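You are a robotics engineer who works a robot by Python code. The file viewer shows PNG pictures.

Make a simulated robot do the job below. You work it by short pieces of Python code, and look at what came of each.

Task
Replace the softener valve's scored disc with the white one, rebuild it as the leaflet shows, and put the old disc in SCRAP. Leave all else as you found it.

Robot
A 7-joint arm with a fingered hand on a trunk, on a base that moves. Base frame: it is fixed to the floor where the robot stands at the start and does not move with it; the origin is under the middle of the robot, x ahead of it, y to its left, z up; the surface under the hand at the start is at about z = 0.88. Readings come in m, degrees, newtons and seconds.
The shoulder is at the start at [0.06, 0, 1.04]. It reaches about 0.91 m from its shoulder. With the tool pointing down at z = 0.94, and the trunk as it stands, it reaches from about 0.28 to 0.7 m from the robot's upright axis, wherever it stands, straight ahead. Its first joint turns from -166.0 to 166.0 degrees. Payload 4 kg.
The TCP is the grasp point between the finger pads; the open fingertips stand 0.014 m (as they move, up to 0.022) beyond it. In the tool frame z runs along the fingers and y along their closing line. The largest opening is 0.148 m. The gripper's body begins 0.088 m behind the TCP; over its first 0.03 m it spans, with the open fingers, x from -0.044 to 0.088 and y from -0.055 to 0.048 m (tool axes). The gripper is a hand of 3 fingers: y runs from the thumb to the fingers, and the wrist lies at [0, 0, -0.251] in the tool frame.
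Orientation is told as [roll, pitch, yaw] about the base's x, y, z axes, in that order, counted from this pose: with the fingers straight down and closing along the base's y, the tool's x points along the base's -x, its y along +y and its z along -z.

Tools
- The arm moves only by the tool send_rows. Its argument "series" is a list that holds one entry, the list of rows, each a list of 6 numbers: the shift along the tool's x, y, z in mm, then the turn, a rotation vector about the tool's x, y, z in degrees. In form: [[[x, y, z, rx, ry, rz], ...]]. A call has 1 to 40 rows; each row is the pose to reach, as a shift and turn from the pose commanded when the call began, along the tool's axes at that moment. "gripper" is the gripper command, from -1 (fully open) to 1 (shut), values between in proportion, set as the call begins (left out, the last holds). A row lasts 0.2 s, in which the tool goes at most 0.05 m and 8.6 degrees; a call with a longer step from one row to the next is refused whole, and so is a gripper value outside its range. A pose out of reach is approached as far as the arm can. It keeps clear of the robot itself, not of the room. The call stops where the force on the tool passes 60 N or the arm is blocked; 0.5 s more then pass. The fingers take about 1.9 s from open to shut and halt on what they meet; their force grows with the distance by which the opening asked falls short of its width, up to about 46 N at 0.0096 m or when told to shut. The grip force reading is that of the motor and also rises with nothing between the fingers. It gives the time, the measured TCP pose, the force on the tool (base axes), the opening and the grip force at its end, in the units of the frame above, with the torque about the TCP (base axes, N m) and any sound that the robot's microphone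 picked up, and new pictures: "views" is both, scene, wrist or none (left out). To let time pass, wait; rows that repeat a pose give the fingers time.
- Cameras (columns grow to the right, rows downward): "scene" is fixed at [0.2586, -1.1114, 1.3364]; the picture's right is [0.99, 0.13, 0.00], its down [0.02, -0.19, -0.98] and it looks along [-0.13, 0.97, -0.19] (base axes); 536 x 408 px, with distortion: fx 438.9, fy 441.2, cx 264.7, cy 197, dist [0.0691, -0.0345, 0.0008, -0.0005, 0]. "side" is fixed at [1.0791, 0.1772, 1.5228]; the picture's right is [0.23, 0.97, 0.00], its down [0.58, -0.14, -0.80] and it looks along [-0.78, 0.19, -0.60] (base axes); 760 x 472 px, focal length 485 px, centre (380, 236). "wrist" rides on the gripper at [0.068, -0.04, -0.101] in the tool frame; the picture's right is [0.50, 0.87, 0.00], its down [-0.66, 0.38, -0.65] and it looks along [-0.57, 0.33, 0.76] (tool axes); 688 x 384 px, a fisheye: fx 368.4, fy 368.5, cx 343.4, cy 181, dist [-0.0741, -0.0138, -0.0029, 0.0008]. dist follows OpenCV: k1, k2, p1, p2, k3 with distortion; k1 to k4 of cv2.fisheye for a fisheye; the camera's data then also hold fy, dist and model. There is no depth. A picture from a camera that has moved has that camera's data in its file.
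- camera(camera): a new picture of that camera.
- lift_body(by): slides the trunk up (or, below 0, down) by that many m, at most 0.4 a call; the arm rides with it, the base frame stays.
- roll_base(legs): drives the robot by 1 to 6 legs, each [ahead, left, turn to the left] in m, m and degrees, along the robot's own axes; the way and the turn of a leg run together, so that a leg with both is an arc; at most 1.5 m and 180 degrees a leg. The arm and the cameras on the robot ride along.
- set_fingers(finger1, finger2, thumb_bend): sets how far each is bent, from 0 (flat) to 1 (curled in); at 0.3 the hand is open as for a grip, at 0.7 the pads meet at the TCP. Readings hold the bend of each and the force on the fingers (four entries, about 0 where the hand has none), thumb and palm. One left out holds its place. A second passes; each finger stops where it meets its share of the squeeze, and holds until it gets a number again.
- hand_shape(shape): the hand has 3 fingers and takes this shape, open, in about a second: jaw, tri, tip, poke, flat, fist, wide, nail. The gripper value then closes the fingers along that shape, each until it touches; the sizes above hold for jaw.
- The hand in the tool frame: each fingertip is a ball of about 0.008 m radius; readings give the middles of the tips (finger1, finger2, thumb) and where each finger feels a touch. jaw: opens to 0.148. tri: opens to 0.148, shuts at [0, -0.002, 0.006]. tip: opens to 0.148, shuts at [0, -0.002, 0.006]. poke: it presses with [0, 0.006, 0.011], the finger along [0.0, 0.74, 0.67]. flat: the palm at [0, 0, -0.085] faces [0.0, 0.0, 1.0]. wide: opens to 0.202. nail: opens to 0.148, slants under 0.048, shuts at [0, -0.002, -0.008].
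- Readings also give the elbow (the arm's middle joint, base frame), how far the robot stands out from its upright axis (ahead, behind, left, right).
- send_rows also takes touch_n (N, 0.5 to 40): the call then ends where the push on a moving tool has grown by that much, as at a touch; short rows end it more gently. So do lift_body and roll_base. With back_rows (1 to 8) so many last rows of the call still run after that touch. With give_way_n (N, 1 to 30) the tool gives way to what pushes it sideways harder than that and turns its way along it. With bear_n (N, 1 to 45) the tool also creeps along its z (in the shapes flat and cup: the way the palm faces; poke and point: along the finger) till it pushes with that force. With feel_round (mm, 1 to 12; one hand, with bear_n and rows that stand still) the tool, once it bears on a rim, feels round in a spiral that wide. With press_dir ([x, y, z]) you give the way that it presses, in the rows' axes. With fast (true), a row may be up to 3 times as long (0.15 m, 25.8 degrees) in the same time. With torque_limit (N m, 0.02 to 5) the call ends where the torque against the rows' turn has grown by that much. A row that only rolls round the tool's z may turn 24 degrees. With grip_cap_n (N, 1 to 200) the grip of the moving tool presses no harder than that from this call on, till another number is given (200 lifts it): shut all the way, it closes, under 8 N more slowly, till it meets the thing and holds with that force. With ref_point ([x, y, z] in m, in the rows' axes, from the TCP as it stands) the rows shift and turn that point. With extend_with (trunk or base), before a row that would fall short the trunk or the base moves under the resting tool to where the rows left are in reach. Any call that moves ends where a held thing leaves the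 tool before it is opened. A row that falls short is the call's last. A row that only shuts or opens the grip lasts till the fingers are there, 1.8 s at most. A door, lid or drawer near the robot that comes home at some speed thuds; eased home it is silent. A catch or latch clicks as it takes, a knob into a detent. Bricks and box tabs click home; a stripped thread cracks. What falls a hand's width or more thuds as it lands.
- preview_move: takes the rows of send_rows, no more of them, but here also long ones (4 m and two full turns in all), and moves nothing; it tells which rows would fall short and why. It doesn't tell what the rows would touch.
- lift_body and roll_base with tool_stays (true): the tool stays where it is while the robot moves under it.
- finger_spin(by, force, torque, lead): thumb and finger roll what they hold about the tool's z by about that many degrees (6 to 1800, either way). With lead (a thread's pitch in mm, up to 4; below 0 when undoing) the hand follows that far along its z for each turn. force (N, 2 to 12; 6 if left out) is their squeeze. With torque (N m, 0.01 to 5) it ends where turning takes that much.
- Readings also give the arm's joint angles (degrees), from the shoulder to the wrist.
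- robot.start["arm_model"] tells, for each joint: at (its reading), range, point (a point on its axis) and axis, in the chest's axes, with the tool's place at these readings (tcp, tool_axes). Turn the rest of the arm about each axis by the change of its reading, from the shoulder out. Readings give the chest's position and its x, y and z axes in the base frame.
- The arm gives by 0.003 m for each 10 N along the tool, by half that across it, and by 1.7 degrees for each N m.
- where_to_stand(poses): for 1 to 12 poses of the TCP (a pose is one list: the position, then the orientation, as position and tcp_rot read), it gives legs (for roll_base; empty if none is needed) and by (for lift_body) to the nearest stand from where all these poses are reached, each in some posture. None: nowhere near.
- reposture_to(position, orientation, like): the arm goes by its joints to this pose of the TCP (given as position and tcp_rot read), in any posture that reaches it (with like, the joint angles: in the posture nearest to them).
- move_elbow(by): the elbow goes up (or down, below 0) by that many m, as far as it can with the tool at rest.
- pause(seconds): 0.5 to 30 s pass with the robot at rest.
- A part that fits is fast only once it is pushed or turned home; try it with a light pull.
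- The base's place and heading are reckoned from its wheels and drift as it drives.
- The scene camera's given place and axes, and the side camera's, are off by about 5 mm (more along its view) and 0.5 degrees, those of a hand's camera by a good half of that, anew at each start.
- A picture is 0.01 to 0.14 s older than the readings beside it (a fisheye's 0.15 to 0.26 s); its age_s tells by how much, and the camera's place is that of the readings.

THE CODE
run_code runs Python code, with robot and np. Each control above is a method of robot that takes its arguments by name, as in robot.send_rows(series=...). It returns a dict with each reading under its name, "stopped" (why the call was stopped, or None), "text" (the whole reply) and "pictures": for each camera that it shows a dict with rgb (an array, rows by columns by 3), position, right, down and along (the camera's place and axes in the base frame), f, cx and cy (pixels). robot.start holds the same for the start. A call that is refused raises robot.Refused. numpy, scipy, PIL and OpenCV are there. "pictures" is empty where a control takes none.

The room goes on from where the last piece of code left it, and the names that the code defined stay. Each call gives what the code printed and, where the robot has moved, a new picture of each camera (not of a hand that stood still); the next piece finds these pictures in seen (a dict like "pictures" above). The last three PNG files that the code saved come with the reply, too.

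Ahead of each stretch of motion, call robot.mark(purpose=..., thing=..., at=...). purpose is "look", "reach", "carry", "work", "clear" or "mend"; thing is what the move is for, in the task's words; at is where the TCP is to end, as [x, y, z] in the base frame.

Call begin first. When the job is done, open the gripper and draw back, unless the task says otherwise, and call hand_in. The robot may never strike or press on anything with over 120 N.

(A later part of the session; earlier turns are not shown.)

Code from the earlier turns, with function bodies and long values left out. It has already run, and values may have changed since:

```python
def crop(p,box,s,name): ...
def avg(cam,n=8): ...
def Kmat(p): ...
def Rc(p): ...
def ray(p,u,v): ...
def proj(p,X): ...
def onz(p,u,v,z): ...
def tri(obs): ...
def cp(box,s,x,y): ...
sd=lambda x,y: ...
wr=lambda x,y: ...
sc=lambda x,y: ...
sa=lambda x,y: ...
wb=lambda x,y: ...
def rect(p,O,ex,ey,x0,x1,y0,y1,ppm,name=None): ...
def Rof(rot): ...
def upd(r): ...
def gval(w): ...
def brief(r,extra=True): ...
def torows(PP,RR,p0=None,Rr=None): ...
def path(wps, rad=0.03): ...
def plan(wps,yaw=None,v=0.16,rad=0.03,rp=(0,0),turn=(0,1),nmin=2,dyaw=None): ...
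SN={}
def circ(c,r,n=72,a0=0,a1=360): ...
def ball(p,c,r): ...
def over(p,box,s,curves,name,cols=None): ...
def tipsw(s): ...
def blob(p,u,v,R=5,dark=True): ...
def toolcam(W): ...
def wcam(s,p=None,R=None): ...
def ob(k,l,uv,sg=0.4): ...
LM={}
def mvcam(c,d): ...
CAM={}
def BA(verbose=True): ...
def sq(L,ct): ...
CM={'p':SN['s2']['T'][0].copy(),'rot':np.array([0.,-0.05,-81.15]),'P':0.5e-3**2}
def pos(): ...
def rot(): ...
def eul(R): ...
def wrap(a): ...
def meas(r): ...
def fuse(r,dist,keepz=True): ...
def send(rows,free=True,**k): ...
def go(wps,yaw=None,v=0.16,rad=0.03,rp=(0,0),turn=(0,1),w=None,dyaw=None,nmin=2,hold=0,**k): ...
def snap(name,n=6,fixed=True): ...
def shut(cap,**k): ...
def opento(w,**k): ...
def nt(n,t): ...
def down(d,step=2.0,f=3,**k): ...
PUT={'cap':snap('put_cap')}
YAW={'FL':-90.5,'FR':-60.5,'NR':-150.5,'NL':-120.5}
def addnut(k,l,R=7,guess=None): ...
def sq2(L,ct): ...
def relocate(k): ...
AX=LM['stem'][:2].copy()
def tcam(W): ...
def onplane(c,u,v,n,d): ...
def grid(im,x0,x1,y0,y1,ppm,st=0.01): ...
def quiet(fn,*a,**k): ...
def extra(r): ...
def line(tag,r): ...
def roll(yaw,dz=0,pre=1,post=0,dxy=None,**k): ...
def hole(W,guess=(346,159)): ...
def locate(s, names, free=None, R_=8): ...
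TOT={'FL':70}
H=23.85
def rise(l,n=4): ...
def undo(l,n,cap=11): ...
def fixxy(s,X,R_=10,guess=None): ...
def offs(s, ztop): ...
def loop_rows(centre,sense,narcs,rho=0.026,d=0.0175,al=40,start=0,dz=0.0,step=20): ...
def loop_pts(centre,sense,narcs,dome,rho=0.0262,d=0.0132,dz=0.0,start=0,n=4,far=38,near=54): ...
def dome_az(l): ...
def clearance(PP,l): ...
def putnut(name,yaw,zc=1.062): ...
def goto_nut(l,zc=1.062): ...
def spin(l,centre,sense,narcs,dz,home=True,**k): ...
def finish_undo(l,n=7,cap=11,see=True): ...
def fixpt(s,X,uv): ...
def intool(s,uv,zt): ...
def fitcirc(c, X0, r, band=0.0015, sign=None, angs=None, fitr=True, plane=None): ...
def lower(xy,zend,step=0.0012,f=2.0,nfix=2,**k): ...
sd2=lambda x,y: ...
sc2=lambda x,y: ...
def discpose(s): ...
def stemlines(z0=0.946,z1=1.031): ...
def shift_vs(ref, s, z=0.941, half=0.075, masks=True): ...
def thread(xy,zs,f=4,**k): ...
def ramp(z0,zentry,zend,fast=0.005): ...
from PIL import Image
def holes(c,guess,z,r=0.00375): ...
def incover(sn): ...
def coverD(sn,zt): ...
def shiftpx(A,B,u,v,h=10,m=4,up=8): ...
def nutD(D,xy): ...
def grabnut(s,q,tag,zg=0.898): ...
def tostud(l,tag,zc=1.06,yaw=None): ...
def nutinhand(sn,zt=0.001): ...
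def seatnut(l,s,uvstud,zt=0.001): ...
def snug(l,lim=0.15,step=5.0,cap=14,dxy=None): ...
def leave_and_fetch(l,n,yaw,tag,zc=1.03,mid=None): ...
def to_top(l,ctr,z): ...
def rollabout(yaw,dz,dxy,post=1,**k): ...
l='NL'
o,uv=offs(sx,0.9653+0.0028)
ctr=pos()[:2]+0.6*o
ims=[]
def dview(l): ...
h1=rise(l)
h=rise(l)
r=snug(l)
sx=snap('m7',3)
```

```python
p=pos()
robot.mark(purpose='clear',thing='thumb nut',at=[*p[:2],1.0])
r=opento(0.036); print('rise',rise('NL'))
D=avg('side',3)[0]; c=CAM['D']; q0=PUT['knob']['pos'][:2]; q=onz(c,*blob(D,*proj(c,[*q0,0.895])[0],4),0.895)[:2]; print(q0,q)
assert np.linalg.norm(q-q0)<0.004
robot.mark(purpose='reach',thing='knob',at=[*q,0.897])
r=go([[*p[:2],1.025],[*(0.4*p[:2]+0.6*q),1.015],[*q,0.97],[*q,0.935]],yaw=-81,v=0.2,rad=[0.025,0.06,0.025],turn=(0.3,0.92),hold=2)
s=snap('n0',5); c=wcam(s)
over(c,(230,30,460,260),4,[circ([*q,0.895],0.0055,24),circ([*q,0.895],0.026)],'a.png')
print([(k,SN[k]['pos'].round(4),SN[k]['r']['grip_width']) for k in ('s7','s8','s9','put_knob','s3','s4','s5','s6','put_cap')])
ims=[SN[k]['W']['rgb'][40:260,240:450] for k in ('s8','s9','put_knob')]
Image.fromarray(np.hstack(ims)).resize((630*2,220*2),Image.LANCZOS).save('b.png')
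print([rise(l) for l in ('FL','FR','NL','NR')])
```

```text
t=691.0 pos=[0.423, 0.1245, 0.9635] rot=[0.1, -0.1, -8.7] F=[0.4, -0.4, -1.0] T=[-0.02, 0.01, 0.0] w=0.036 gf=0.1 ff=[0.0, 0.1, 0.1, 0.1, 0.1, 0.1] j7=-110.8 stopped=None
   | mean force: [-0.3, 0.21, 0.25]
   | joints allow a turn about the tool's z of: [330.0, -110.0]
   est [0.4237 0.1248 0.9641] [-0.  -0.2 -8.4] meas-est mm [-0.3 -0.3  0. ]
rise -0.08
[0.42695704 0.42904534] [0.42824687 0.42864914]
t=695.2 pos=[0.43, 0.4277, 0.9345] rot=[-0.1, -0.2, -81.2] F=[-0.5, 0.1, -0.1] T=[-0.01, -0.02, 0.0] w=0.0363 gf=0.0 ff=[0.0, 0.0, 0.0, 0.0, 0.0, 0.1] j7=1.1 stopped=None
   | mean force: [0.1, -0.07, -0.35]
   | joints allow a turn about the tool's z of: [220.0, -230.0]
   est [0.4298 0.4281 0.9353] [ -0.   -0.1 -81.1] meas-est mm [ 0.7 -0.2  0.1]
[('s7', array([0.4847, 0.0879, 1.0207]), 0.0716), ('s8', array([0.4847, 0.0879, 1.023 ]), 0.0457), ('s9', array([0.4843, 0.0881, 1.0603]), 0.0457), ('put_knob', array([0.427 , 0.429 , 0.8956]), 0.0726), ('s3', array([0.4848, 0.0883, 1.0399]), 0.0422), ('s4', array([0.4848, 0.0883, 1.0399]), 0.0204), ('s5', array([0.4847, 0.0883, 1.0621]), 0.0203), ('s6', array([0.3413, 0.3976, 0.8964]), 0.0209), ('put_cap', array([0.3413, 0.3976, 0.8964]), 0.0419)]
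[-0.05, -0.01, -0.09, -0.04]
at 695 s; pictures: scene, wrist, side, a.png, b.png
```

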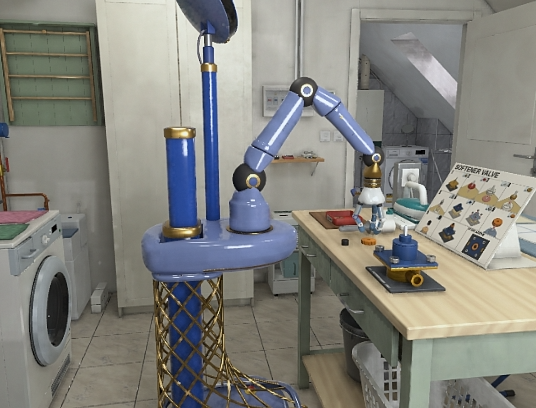

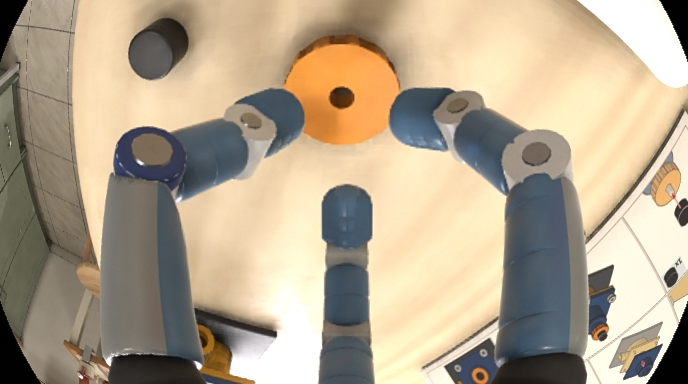

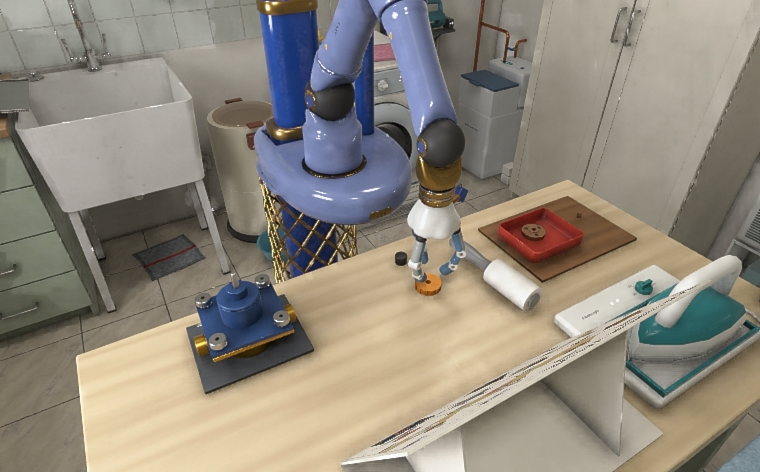

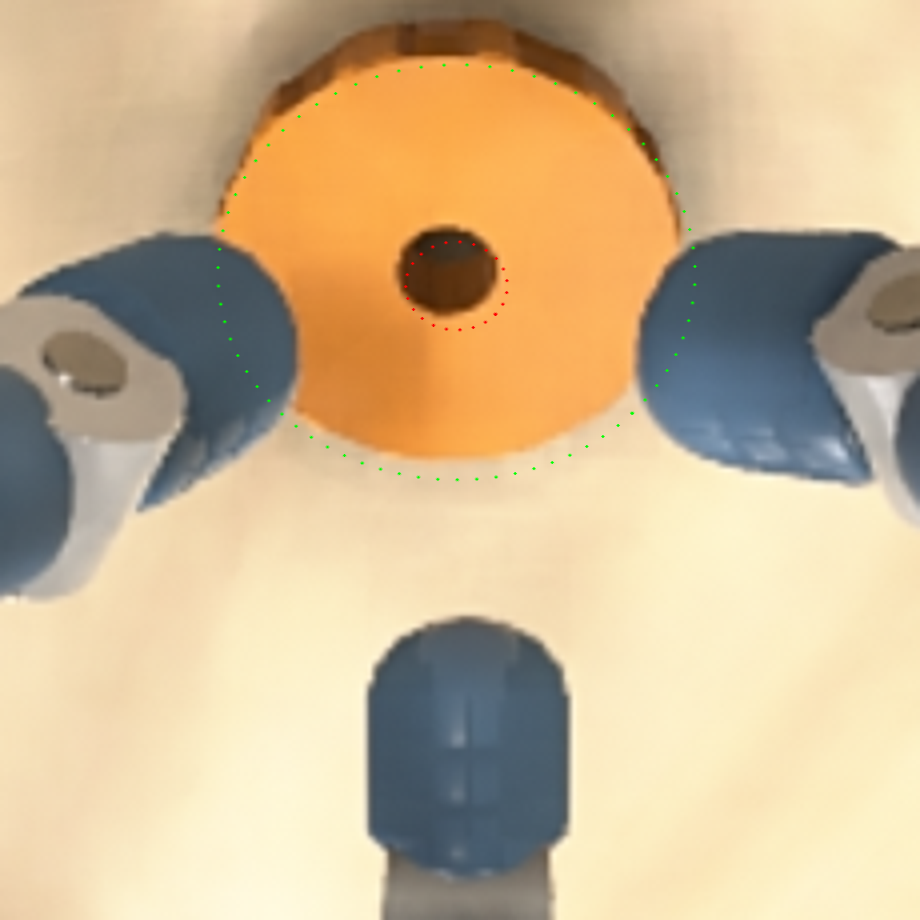

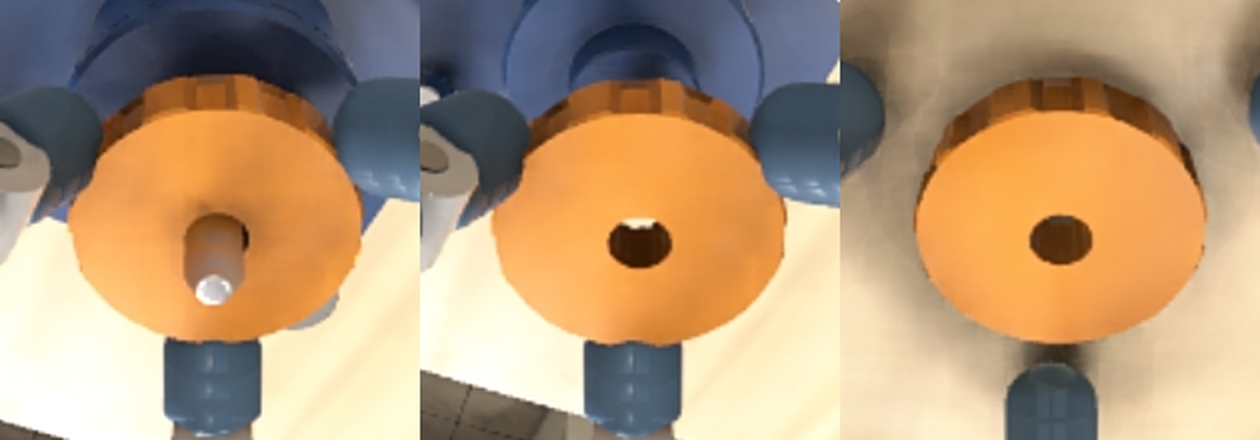

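```python
q=onz(c,*blob(s['W'],341.3,97.3,16),0.8945)[:2]; print(q)
r=go([[*q,0.925],[*q,0.8972]],v=0.05,rad=0.004,w=0.066,hold=1); assert not r['stopped']
r=shut(15); assert 0.042<r['grip_width']<0.052
s=snap('n1',4,False); ZT=pos()[2]-0.8945
p=pos()
robot.mark(purpose='carry',thing='knob',at=[*AX,1.024])
r=go([[*p[:2],0.98],[*(0.45*p[:2]+0.55*AX),1.072],[*AX,1.072],[*AX,1.0605]],yaw=-81,v=0.18,rad=[0.04,0.06,0.008],hold=2)
s=snap('n2',6)
for k in ('s9','n1','n2'):
    t=tcam(SN[k]['W']); uv=blob(SN[k]['W'],348,160,19); X0=intool(SN[k],uv,0.001); X,rr,n=fitcirc(t,X0,0.0055,band=0.0012); print(k,np.round(uv,1),(X*1e3).round(2),round(rr*1e3,2),(SN[k]['tips'].mean(0)*1e3).round(2))
print(ZT)
ims=[SN[k]['W']['rgb'][0:260,200:490] for k in ('s9','n2')]
Image.fromarray(np.hstack(ims)).resize((580*2,260*2),Image.LANCZOS).save('b.png')
u,v=proj(CAM['D'],[*AX,1.04])[0].astype(int)
Image.fromarray(np.hstack([SN[k]['D']['rgb'][v-40:v+40,u-40:u+40] for k in ('s9','n2')])).resize((160*8,80*8),Image.LANCZOS).save('c.png')
```

```text
[0.42625758 0.42920427]
t=696.7 pos=[0.4264, 0.4295, 0.8973] rot=[-0.1, -0.2, -81.2] F=[0.0, 0.6, 0.1] T=[-0.02, 0.01, 0.0] w=0.0662 gf=0.0 ff=[0.0, 0.0, 0.0, 0.0, 0.1, 0.1] j7=0.5 stopped=None
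   | joints allow a turn about the tool's z of: [220.0, -230.0]
   est [0.4264 0.4292 0.8976] [ -0.   -0.1 -81.1] meas-est mm [0.2 0.  0.4]
t=698.2 pos=[0.4264, 0.4296, 0.8971] rot=[-0.1, -0.2, -81.2] F=[-0.6, -0.2, 0.2] T=[-0.01, 0.0, 0.0] w=0.0468 gf=13.9 ff=[13.1, 13.0, 0.1, 0.0, 11.9, 0.1] j7=0.5 stopped=None
   | mean force: [0.17, 0.06, 0.03]
   | touch: [[0.0238, 0.0121, 0.0051], [-0.0211, 0.0121, 0.0051], [-0.0001, -0.0253, 0.0048]]
   | joints allow a turn about the tool's z of: [220.0, -230.0]
   est [0.4264 0.4292 0.8976] [ -0.   -0.1 -81.1] meas-est mm [0.1 0.1 0.2]
t=702.1 pos=[0.4838, 0.0881, 1.0588] rot=[0.0, -0.1, -81.1] F=[0.0, 0.2, -0.6] T=[0.01, -0.01, 0.0] w=0.0464 gf=15.4 ff=[13.3, 13.4, 0.0, 0.0, 11.2, 0.0] j7=-42.0 stopped=None
   | mean force: [-0.41, -0.39, -1.03]
   | touch: [[0.0238, 0.0137, 0.0052], [-0.0208, 0.0119, 0.0063], [-0.0005, -0.0249, 0.0043]]
   | joints allow a turn about the tool's z of: [240.0, -140.0]
   est [0.4846 0.0881 1.0599] [ -0.  -0. -81.] meas-est mm [-0.2 -0.1 -0.2]
s9 [349.5 162.5] [-0.55  1.75  1.  ] 5.53 [-0.1   0.93  5.47]
n1 [345.5 151.4] [ 2.5  -1.54  1.  ] 5.4 [ 1.33 -1.13  5.57]
n2 [347.1 153.7] [ 2.3  -0.99  1.  ] 5.37 [ 0.93 -0.07  5.43]
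0.00306420885638925
at 702 s; pictures: scene, wrist, side, b.png, c.png
```

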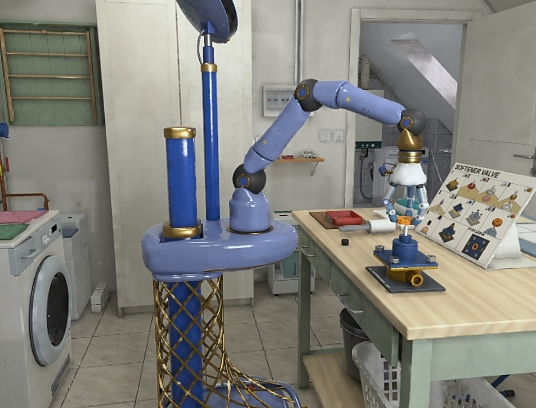

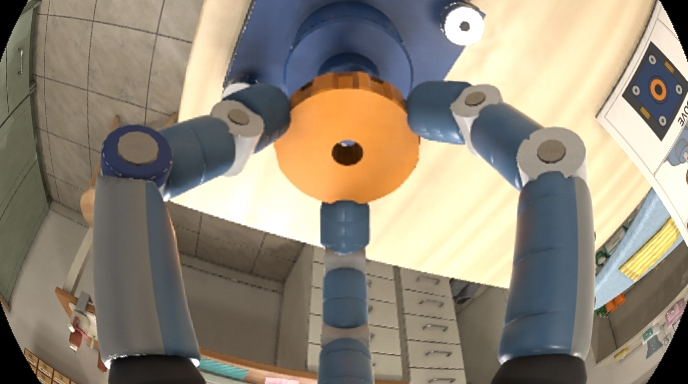

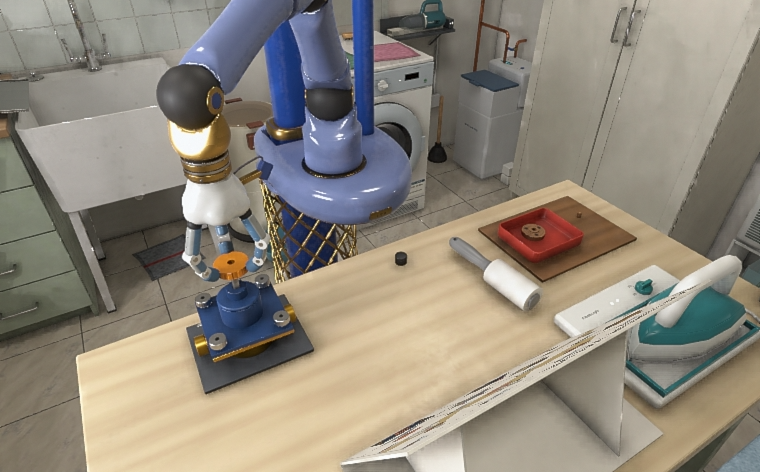

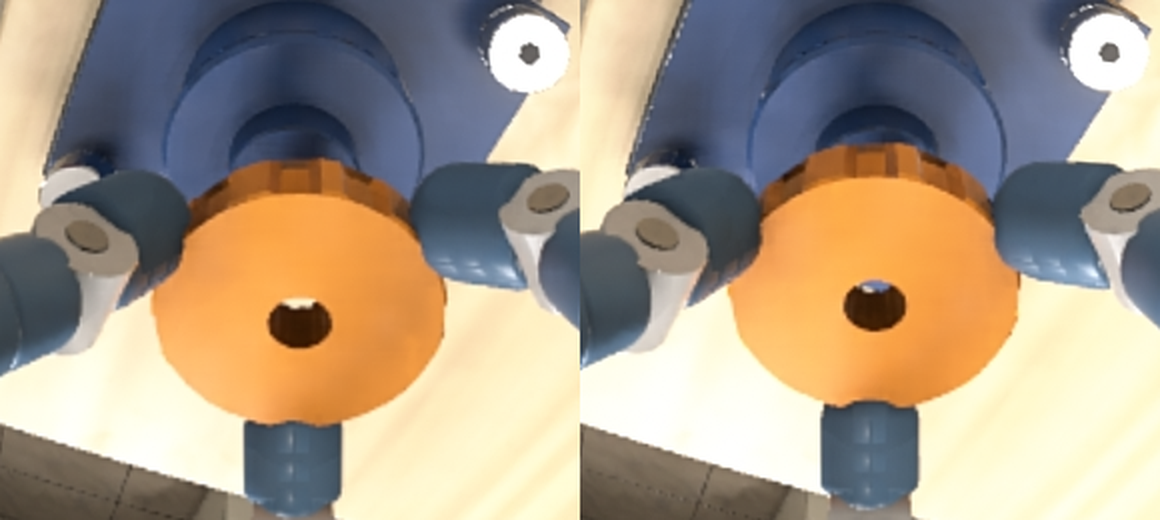

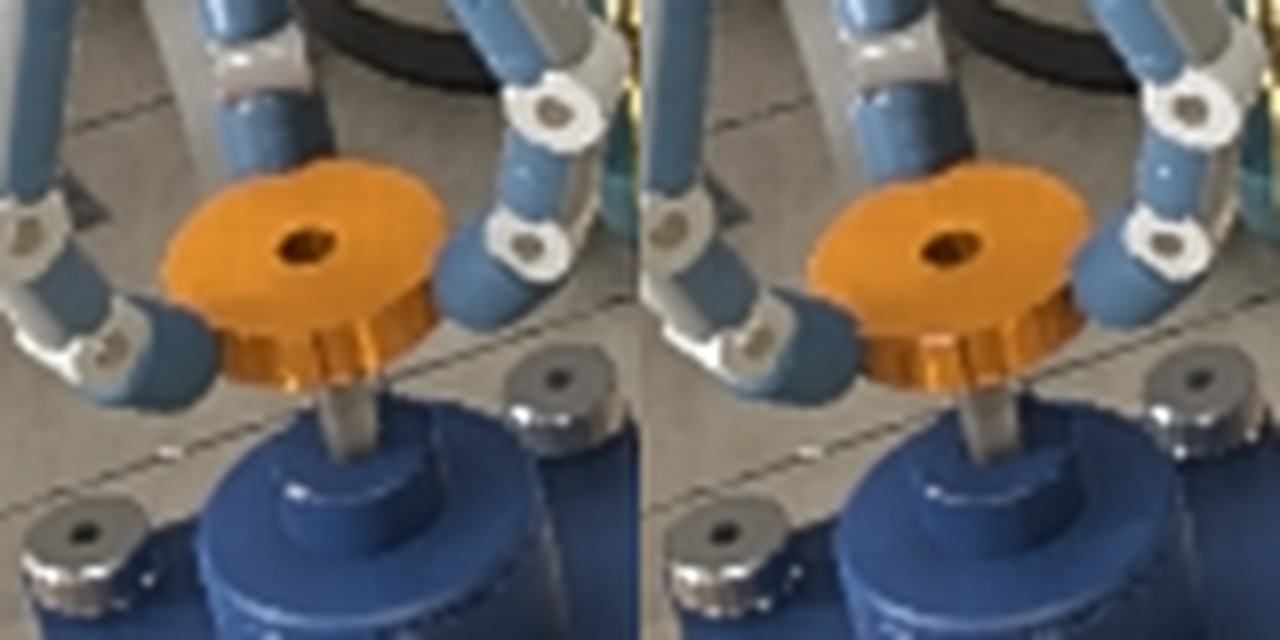

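```python
e=fixxy(s,LM['FL'],8); e9=fixxy(SN['s9'],LM['FL'],8)
CM['p'][:2]+=0.5*(e-e9)[:2]+0.25*e[:2]
o=(Rof(rot())@np.array([0.0008,-0.0001,0]))[:2]
xy=AX-o; print(xy-pos()[:2])
zs=[1.0595,1.0575,1.0555,1.0537,1.052,1.0503,1.0486,1.0468,1.0445,1.041,1.037,1.033,1.030,1.028,1.0266,1.0253,1.024,1.0227,1.0214]
r=thread(xy,zs,f=3.5)
s=snap('n3',4)
ims=[SN[k]['W']['rgb'][0:260,200:490] for k in ('s8','n3')]
Image.fromarray(np.hstack(ims)).resize((580*2,260*2),Image.LANCZOS).save('b.png')
u,v=proj(CAM['S'],[*AX,1.01])[0].astype(int)
Image.fromarray(np.hstack([SN[k]['S']['rgb'][v-25:v+25,u-25:u+25] for k in ('s8','n3')])).resize((100*12,50*12),Image.LANCZOS).save('c.png')
```

```text
xy correction mm [ 0.02 -0.23] [464.3  25.9]
xy correction mm [-0.18  0.1 ] [464.3  26.4]
[ 0.0007683  -0.00028342]
t=706.5 pos=[0.4842, 0.0869, 1.0237] rot=[0.1, -0.1, -81.4] F=[0.7, -0.1, 0.9] T=[0.0, -0.04, 0.02] w=0.0466 gf=15.0 ff=[15.7, 15.0, 0.0, 0.0, 11.4, 0.0] j7=-43.4 stopped=stopped in row 19: the force on the tool changed by as much as was asked; the commanded pose now lies on the row's line, as far along as the tool got
   | touch: [[0.0229, 0.0137, 0.0047], [-0.021, 0.0133, 0.0062], [-0.0007, -0.0239, 0.0049]]
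   | joints allow a turn about the tool's z of: [240.0, -170.0]
   | stopped in row 19: the force on the tool changed by as much as was asked; the commanded pose now lies on the row's line, as far along as the tool got
   est [0.4843 0.0874 1.0246] [ -0.  -0. -81.] meas-est mm [0. 0. 0.]
at 706 s; pictures: scene, wrist, side, b.png, c.png
```

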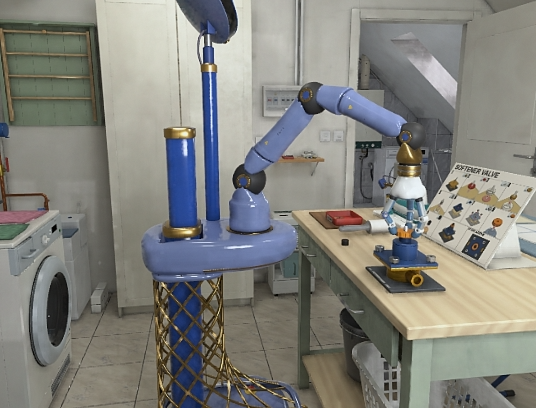

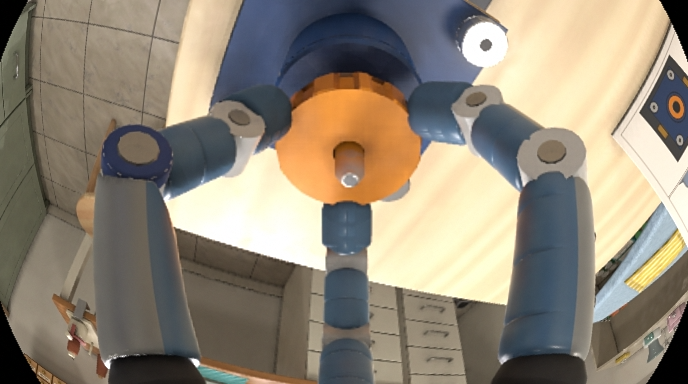

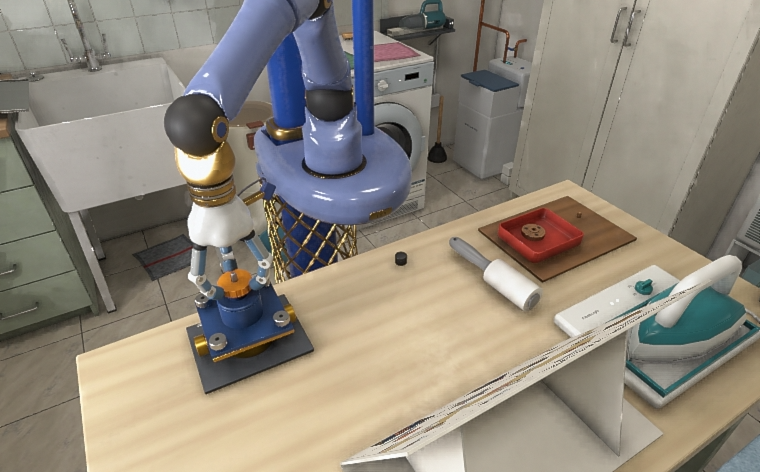

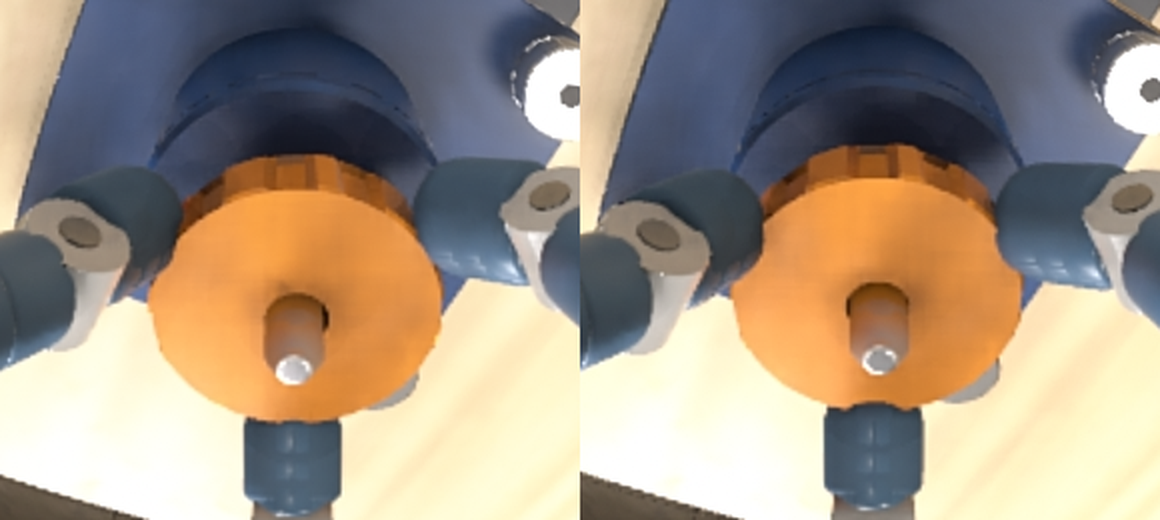

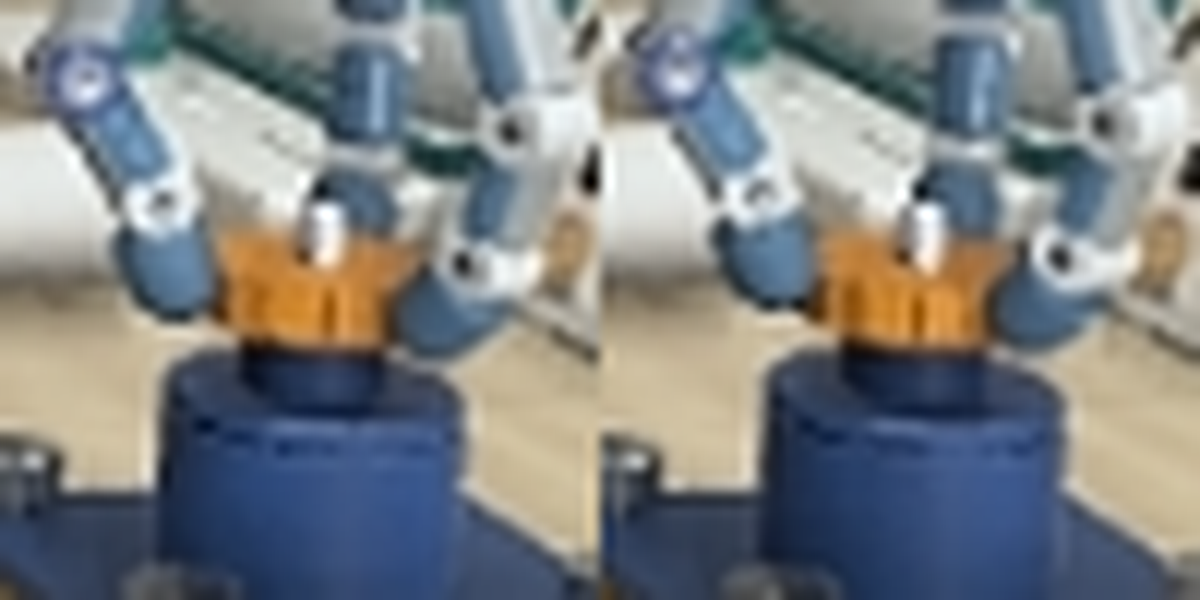

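```python
p=pos()
robot.mark(purpose='clear',thing='knob',at=[*p[:2],1.066])
r=opento(0.062)
q=PUT['cap']['pos'][:2]+[0.002,0.0003]
robot.mark(purpose='reach',thing='cap',at=[*q,0.899])
r=go([[*p[:2],1.078],[*(0.4*p[:2]+0.6*q),1.045],[*q,0.97],[*q,0.93]],yaw=-81,v=0.2,rad=[0.02,0.07,0.025],hold=2)
s=snap('o0',5); c=wcam(s)
over(c,(230,30,460,260),4,[circ([*q,0.899],0.0125),circ([*q,0.881],0.0125)],'a.png')
ims=[SN[k]['W']['rgb'][40:260,240:450] for k in ('s3','s4','s5','s6')]
Image.fromarray(np.hstack(ims)).resize((840*2,220*2),Image.LANCZOS).save('b.png')
u,v=proj(CAM['D'],[*AX,1.0])[0].astype(int)
Image.fromarray(np.hstack([SN[k]['D']['rgb'][v-40:v+80,u-60:u+70] for k in ('put_cap','o0')])).resize((260*6,120*6),Image.LANCZOS).save('c.png')
```

```text
t=707.9 pos=[0.4842, 0.0868, 1.0234] rot=[0.0, -0.1, -81.4] F=[-0.1, 0.2, 0.0] T=[-0.01, 0.0, -0.01] w=0.0615 gf=0.1 ff=[0.0, 0.1, 0.0, 0.0, 0.0, 0.1] j7=-43.4 stopped=None
   | mean force: [0.22, 0.02, 0.39]
   | joints allow a turn about the tool's z of: [240.0, -170.0]
   est [0.4855 0.0876 1.0246] [ -0.  -0. -81.] meas-est mm [-1.2 -0.3 -0.3]
t=711.3 pos=[0.3431, 0.4001, 0.9298] rot=[0.1, 0.2, -81.2] F=[-0.8, -0.6, 0.4] T=[0.01, -0.03, 0.02] w=0.0611 gf=0.1 ff=[0.0, 0.1, 0.0, 0.0, 0.0, 0.0] j7=1.5 stopped=None
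   | mean force: [0.25, -0.05, -0.43]
   | joints allow a turn about the tool's z of: [230.0, -240.0]
   est [0.3434 0.3997 0.9299] [  0.    0.1 -81.1] meas-est mm [ 0.1  0.7 -0. ]
at 711 s; pictures: scene, wrist, side, a.png, b.png, c.png
```

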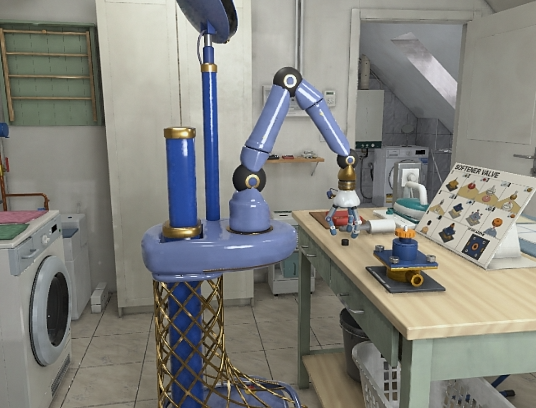

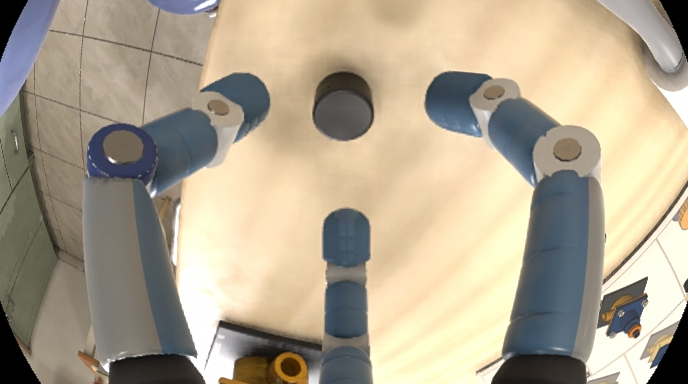

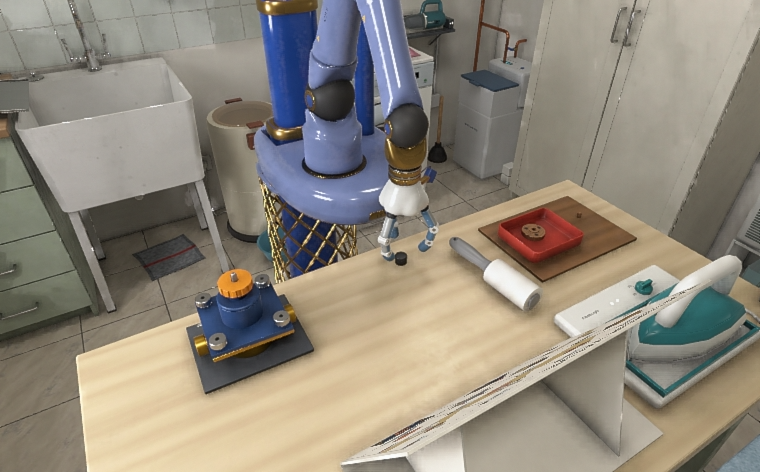

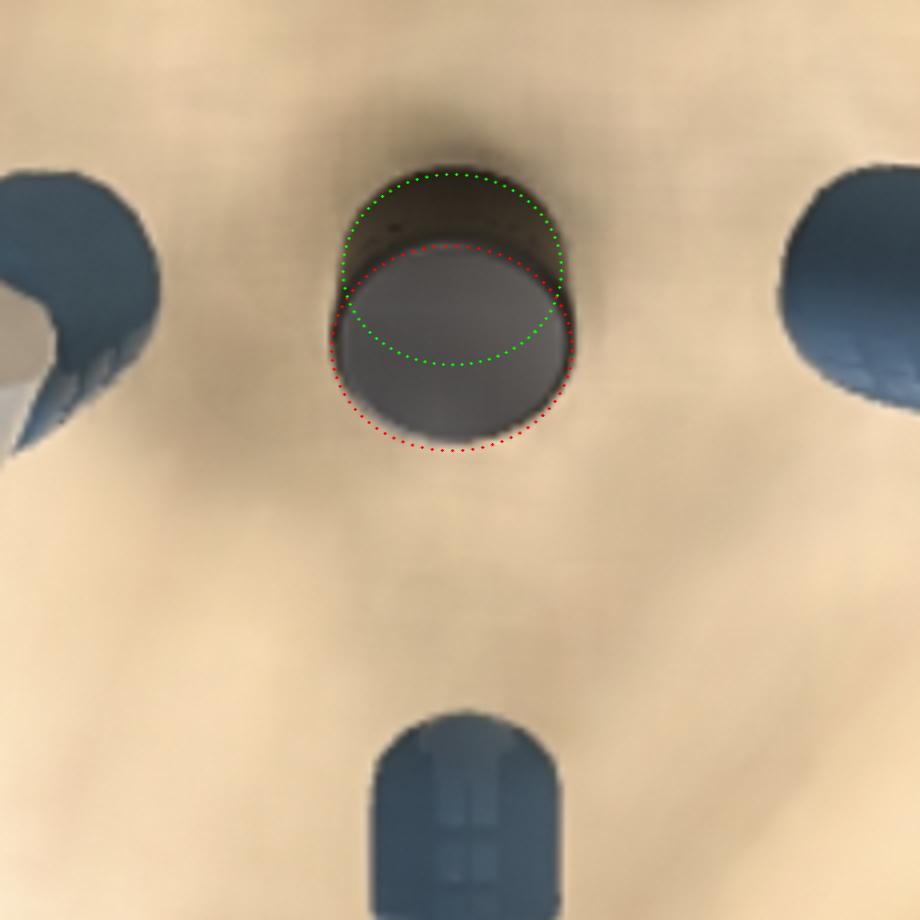

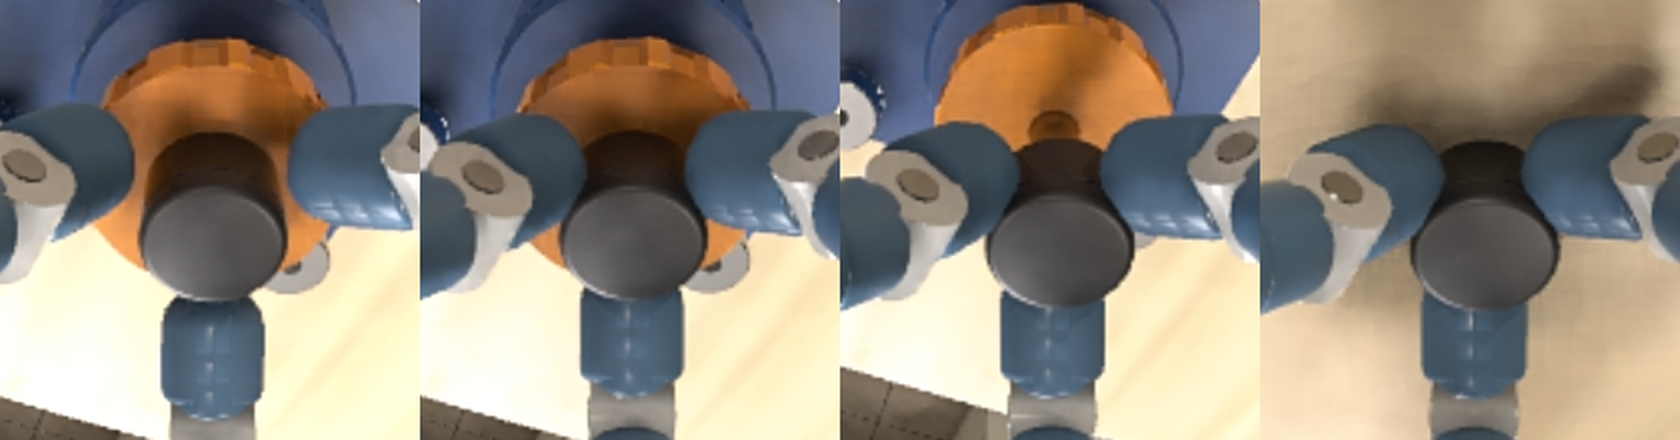

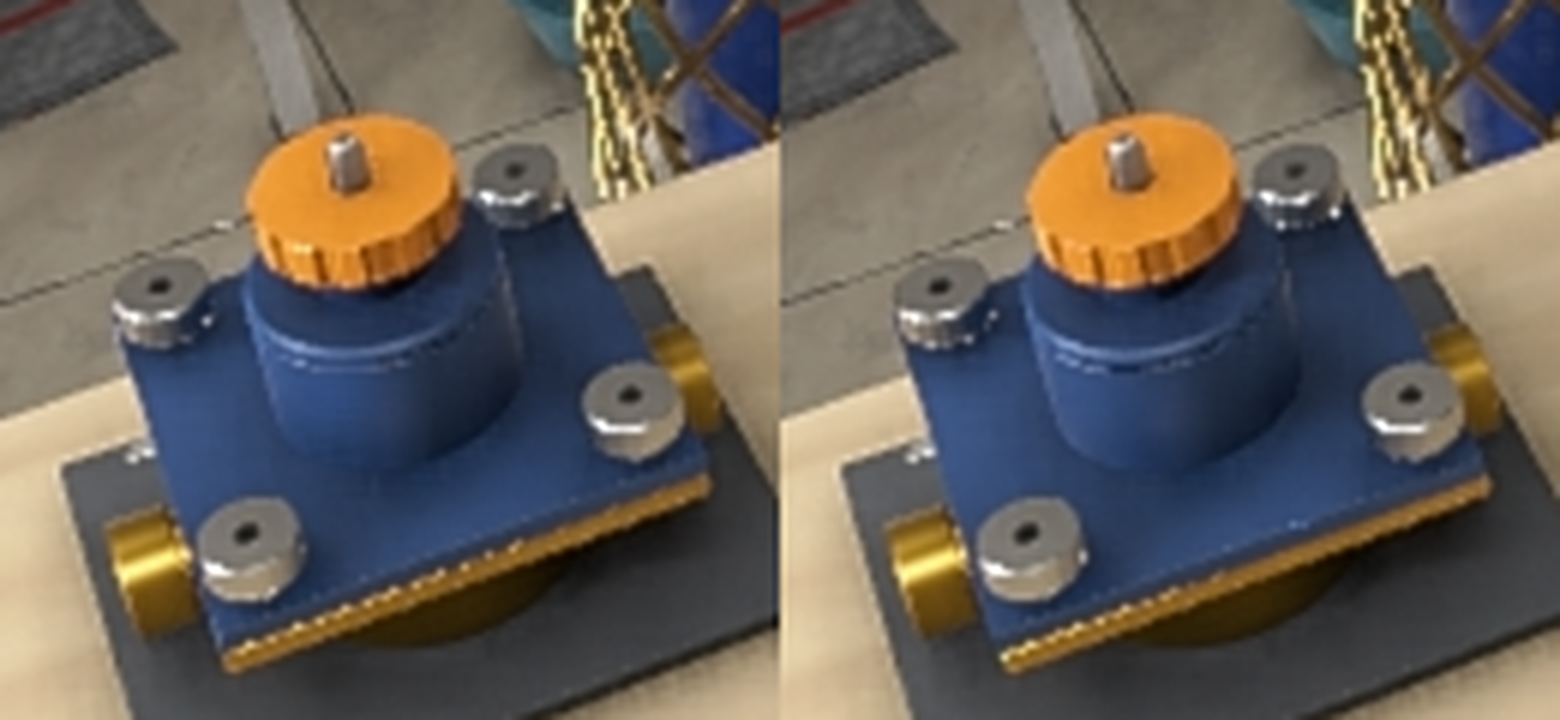

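```python
X,rr,n=fitcirc(c,onz(c,343.2,114.5,0.8985),0.0122,band=0.0012,angs=np.arange(-170,70,6)); print(X,rr,n,(X[:2]-q)*1e3)
q=X[:2]
r=go([[*q,0.92],[*q,0.8985]],v=0.05,rad=0.004,w=0.038,hold=1); assert not r['stopped']
r=shut(20); assert 0.017<r['grip_width']<0.024
s=snap('o1',4,False); ZT=pos()[2]-0.8988
p=pos()
robot.mark(purpose='carry',thing='cap',at=[*AX,1.04])
r=go([[*p[:2],0.98],[*(0.45*p[:2]+0.55*AX),1.074],[*AX,1.074],[*AX,1.062]],yaw=-81,v=0.18,rad=[0.04,0.06,0.008],hold=2)
s=snap('o2',6)
for k in ('s4','s5','o1','o2'):
    t=tcam(SN[k]['W']); X0=intool(SN[k],(347,162),-0.0005); X,rr,n=fitcirc(t,X0,0.0122,band=0.002,angs=np.arange(60,240,5)); X2,rr2,n=fitcirc(t,X,0.0118,band=0.001); print(k,(X*1e3).round(2),round(rr*1e3,2),(X2*1e3).round(2),round(rr2*1e3,2),(SN[k]['tips'].mean(0)*1e3).round(2))
print(ZT); e=fixxy(s,LM['FL'],8); e9=fixxy(SN['s5'],LM['FL'],8)
ims=[SN[k]['W']['rgb'][40:220,270:420] for k in ('s4','s5','o1','o2')]
Image.fromarray(np.hstack(ims)).resize((600*3,180*3),Image.LANCZOS).save('b.png')
u,v=proj(CAM['D'],[*AX,1.04])[0].astype(int)
Image.fromarray(np.hstack([SN[k]['D']['rgb'][v-30:v+30,u-30:u+30] for k in ('s5','o2')])).resize((120*10,60*10),Image.LANCZOS).save('c.png')
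```

```text
[0.34273752 0.39891921 0.8985    ] 0.012945031959764448 40 [-0.5567066   1.04286661]
t=712.9 pos=[0.3434, 0.3973, 0.8985] rot=[0.1, 0.2, -81.2] F=[-0.5, 0.2, -0.6] T=[-0.01, 0.01, 0.04] w=0.0376 gf=0.1 ff=[0.1, 0.1, 0.0, 0.1, 0.1, 0.1] j7=0.0 stopped=None
   | joints allow a turn about the tool's z of: [230.0, -240.0]
   est [0.3432 0.3984 0.8987] [  0.    0.1 -81.1] meas-est mm [ 0.6 -0.6  0.2]
t=714.4 pos=[0.3434, 0.3973, 0.8985] rot=[0.1, 0.2, -81.2] F=[0.6, 0.9, -0.5] T=[0.01, 0.01, -0.02] w=0.0231 gf=13.6 ff=[14.4, 14.5, 0.0, 0.1, 13.8, 0.0] j7=0.0 stopped=None
   | mean force: [-0.01, 0.01, 0.23]
   | touch: [[0.0106, 0.007, 0.0047], [-0.0122, 0.0075, 0.0043], [-0.0003, -0.0122, 0.0038]]
   | joints allow a turn about the tool's z of: [230.0, -240.0]
   est [0.3432 0.3984 0.8987] [  0.    0.1 -81.1] meas-est mm [ 0.6 -0.6  0.2]
t=718.6 pos=[0.4835, 0.0868, 1.0624] rot=[0.2, 0.2, -81.2] F=[0.4, -0.3, -0.4] T=[-0.02, 0.0, -0.01] w=0.0224 gf=14.2 ff=[14.3, 14.4, 0.0, 0.0, 12.2, 0.0] j7=-42.5 stopped=None
   | mean force: [0.18, 0.2, -0.22]
   | touch: [[0.0104, 0.0076, 0.0054], [-0.0119, 0.0077, 0.0039], [0.0, -0.0108, 0.0033]]
   | joints allow a turn about the tool's z of: [240.0, -140.0]
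   est [0.4842 0.0876 1.0625] [  0.1   0.1 -81.1] meas-est mm [-0.4 -0.3  0.2]
s4 [-0.44  0.27 -0.5 ] 12.8 [-1.02  0.66 -0.5 ] 12.32 [-0.23  0.83  5.57]
s5 [-3.64  1.73 -0.5 ] 10.87 [-2.33  2.42 -0.5 ] 12.3 [-0.67  0.6   5.33]
o1 [-2.09  1.22 -0.5 ] 12.96 [-2.59  1.4  -0.5 ] 12.65 [-0.37  0.17  5.  ]
o2 [-5.41  1.13 -0.5 ] 9.77 [-4.97  0.76 -0.5 ] 11.14 [0.07 0.93 5.13]
-0.00011214554349425754
xy correction mm [ 0.81 -0.89] [463.4  22.9]
xy correction mm [-0.56 -0.11] [463.4  25.5]
at 719 s; pictures: scene, wrist, side, b.png, c.png
```

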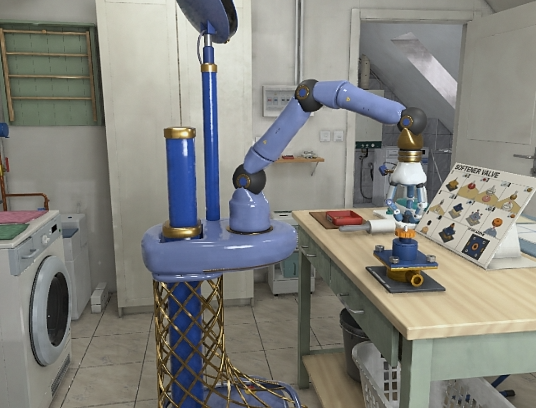

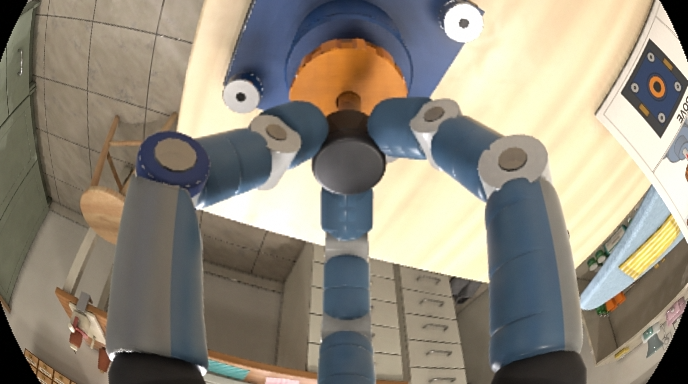

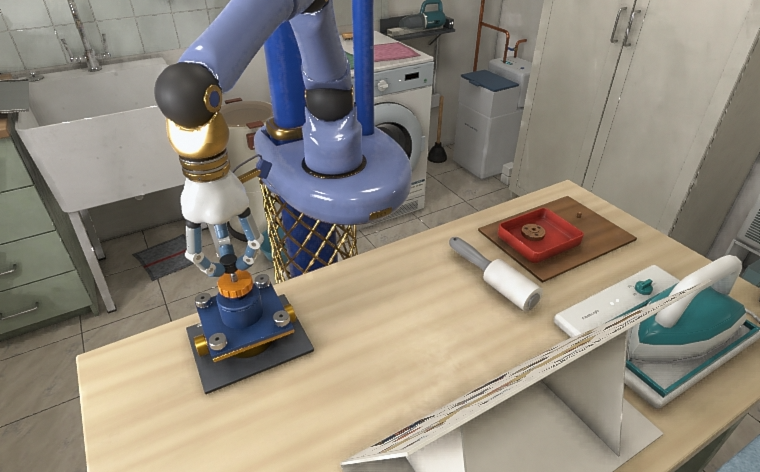

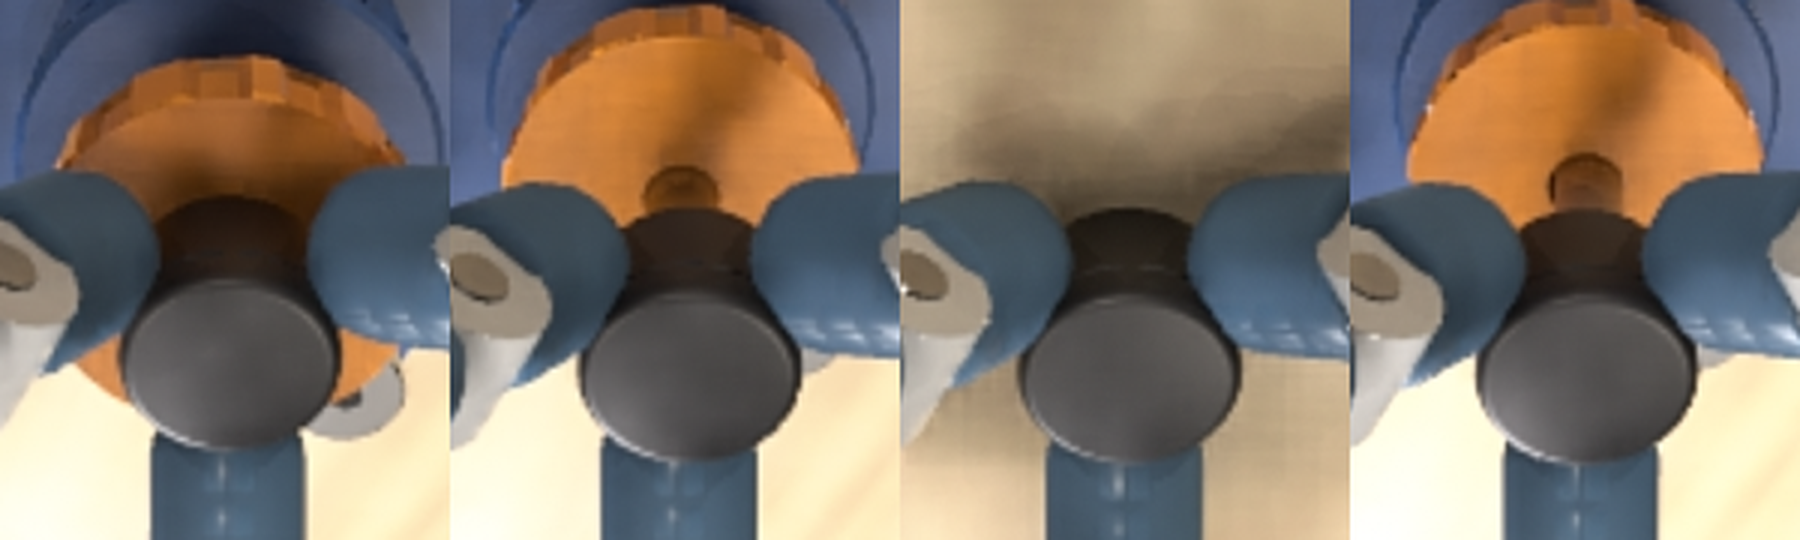

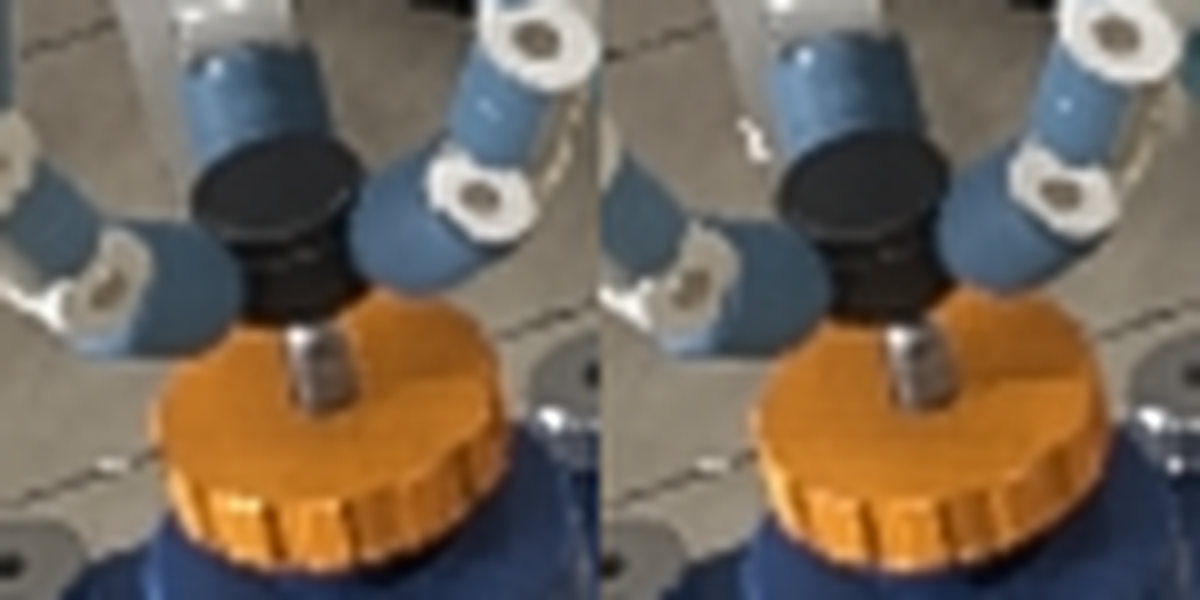

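```python
def capD(sn,ref='s4'):
    out={}
    for nm,key,h in (('D','D',7),('S','S',5)):
        cam=CAM[nm]; P0=np.array([*AX,SN[ref]['pos'][2]-0.003]); dz=sn['pos'][2]-SN[ref]['pos'][2]
        u,v=proj(cam,P0)[0]; u1,v1=proj(cam,P0+[0,0,dz])[0]
        A=SN[ref][key]['rgb']; B=sn[key]['rgb']; du,dv=int(round(u1-u)),int(round(v1-v))
        B2=np.roll(B,(-dv,-du),(0,1)); sx_,sy_,sc=shiftpx(A,B2,int(round(u)),int(round(v)),h,4)
        out[nm]=(round(float(sx_+du-(u1-u)),2),round(float(sy_+dv-(v1-v)),2),sc)
    return out
print('s5',capD(SN['s5'])); print('o2',capD(SN['o2'])); print('o2 vs s5',capD(SN['o2'],'s5'))
for nm in 'DS':
    P0=np.array([*AX,1.05]); print(nm,[(proj(CAM[nm],P0+0.001*np.eye(3)[i])-proj(CAM[nm],P0))[0].round(2) for i in range(3)])
print('cap in hand vs s4',shiftpx(SN['s4']['W']['rgb'],SN['o2']['W']['rgb'],347,170,26,7,4), 's5',shiftpx(SN['s4']['W']['rgb'],SN['s5']['W']['rgb'],347,170,26,7,4))
print('stem vs s5',shiftpx(SN['s5']['W']['rgb'],SN['o2']['W']['rgb'],347,70,30,7,4))
```

```text
s5 {'D': (-0.16, -0.05, 0.949), 'S': (0.65, -0.71, 0.926)}
o2 {'D': (-1.49, -0.11, 0.939), 'S': (0.52, -0.7, 0.9)}
o2 vs s5 {'D': (-1.33, -0.06, 0.968), 'S': (-0.13, -0.11, 0.971)}
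D [array([-0.  ,  0.42]), array([ 0.68, -0.1 ]), array([-0.12, -0.51])]
S [array([0.39, 0.01]), array([-0.07, -0.09]), array([ 0.02, -0.36])]
cap in hand vs s4 (np.float64(1.75), np.float64(4.75), 0.947) s5 (np.float64(1.75), np.float64(3.75), 0.896)
stem vs s5 (np.float64(1.5), np.float64(-3.25), 0.971)
at 719 s; pictures: none, as the robot has not moved
```

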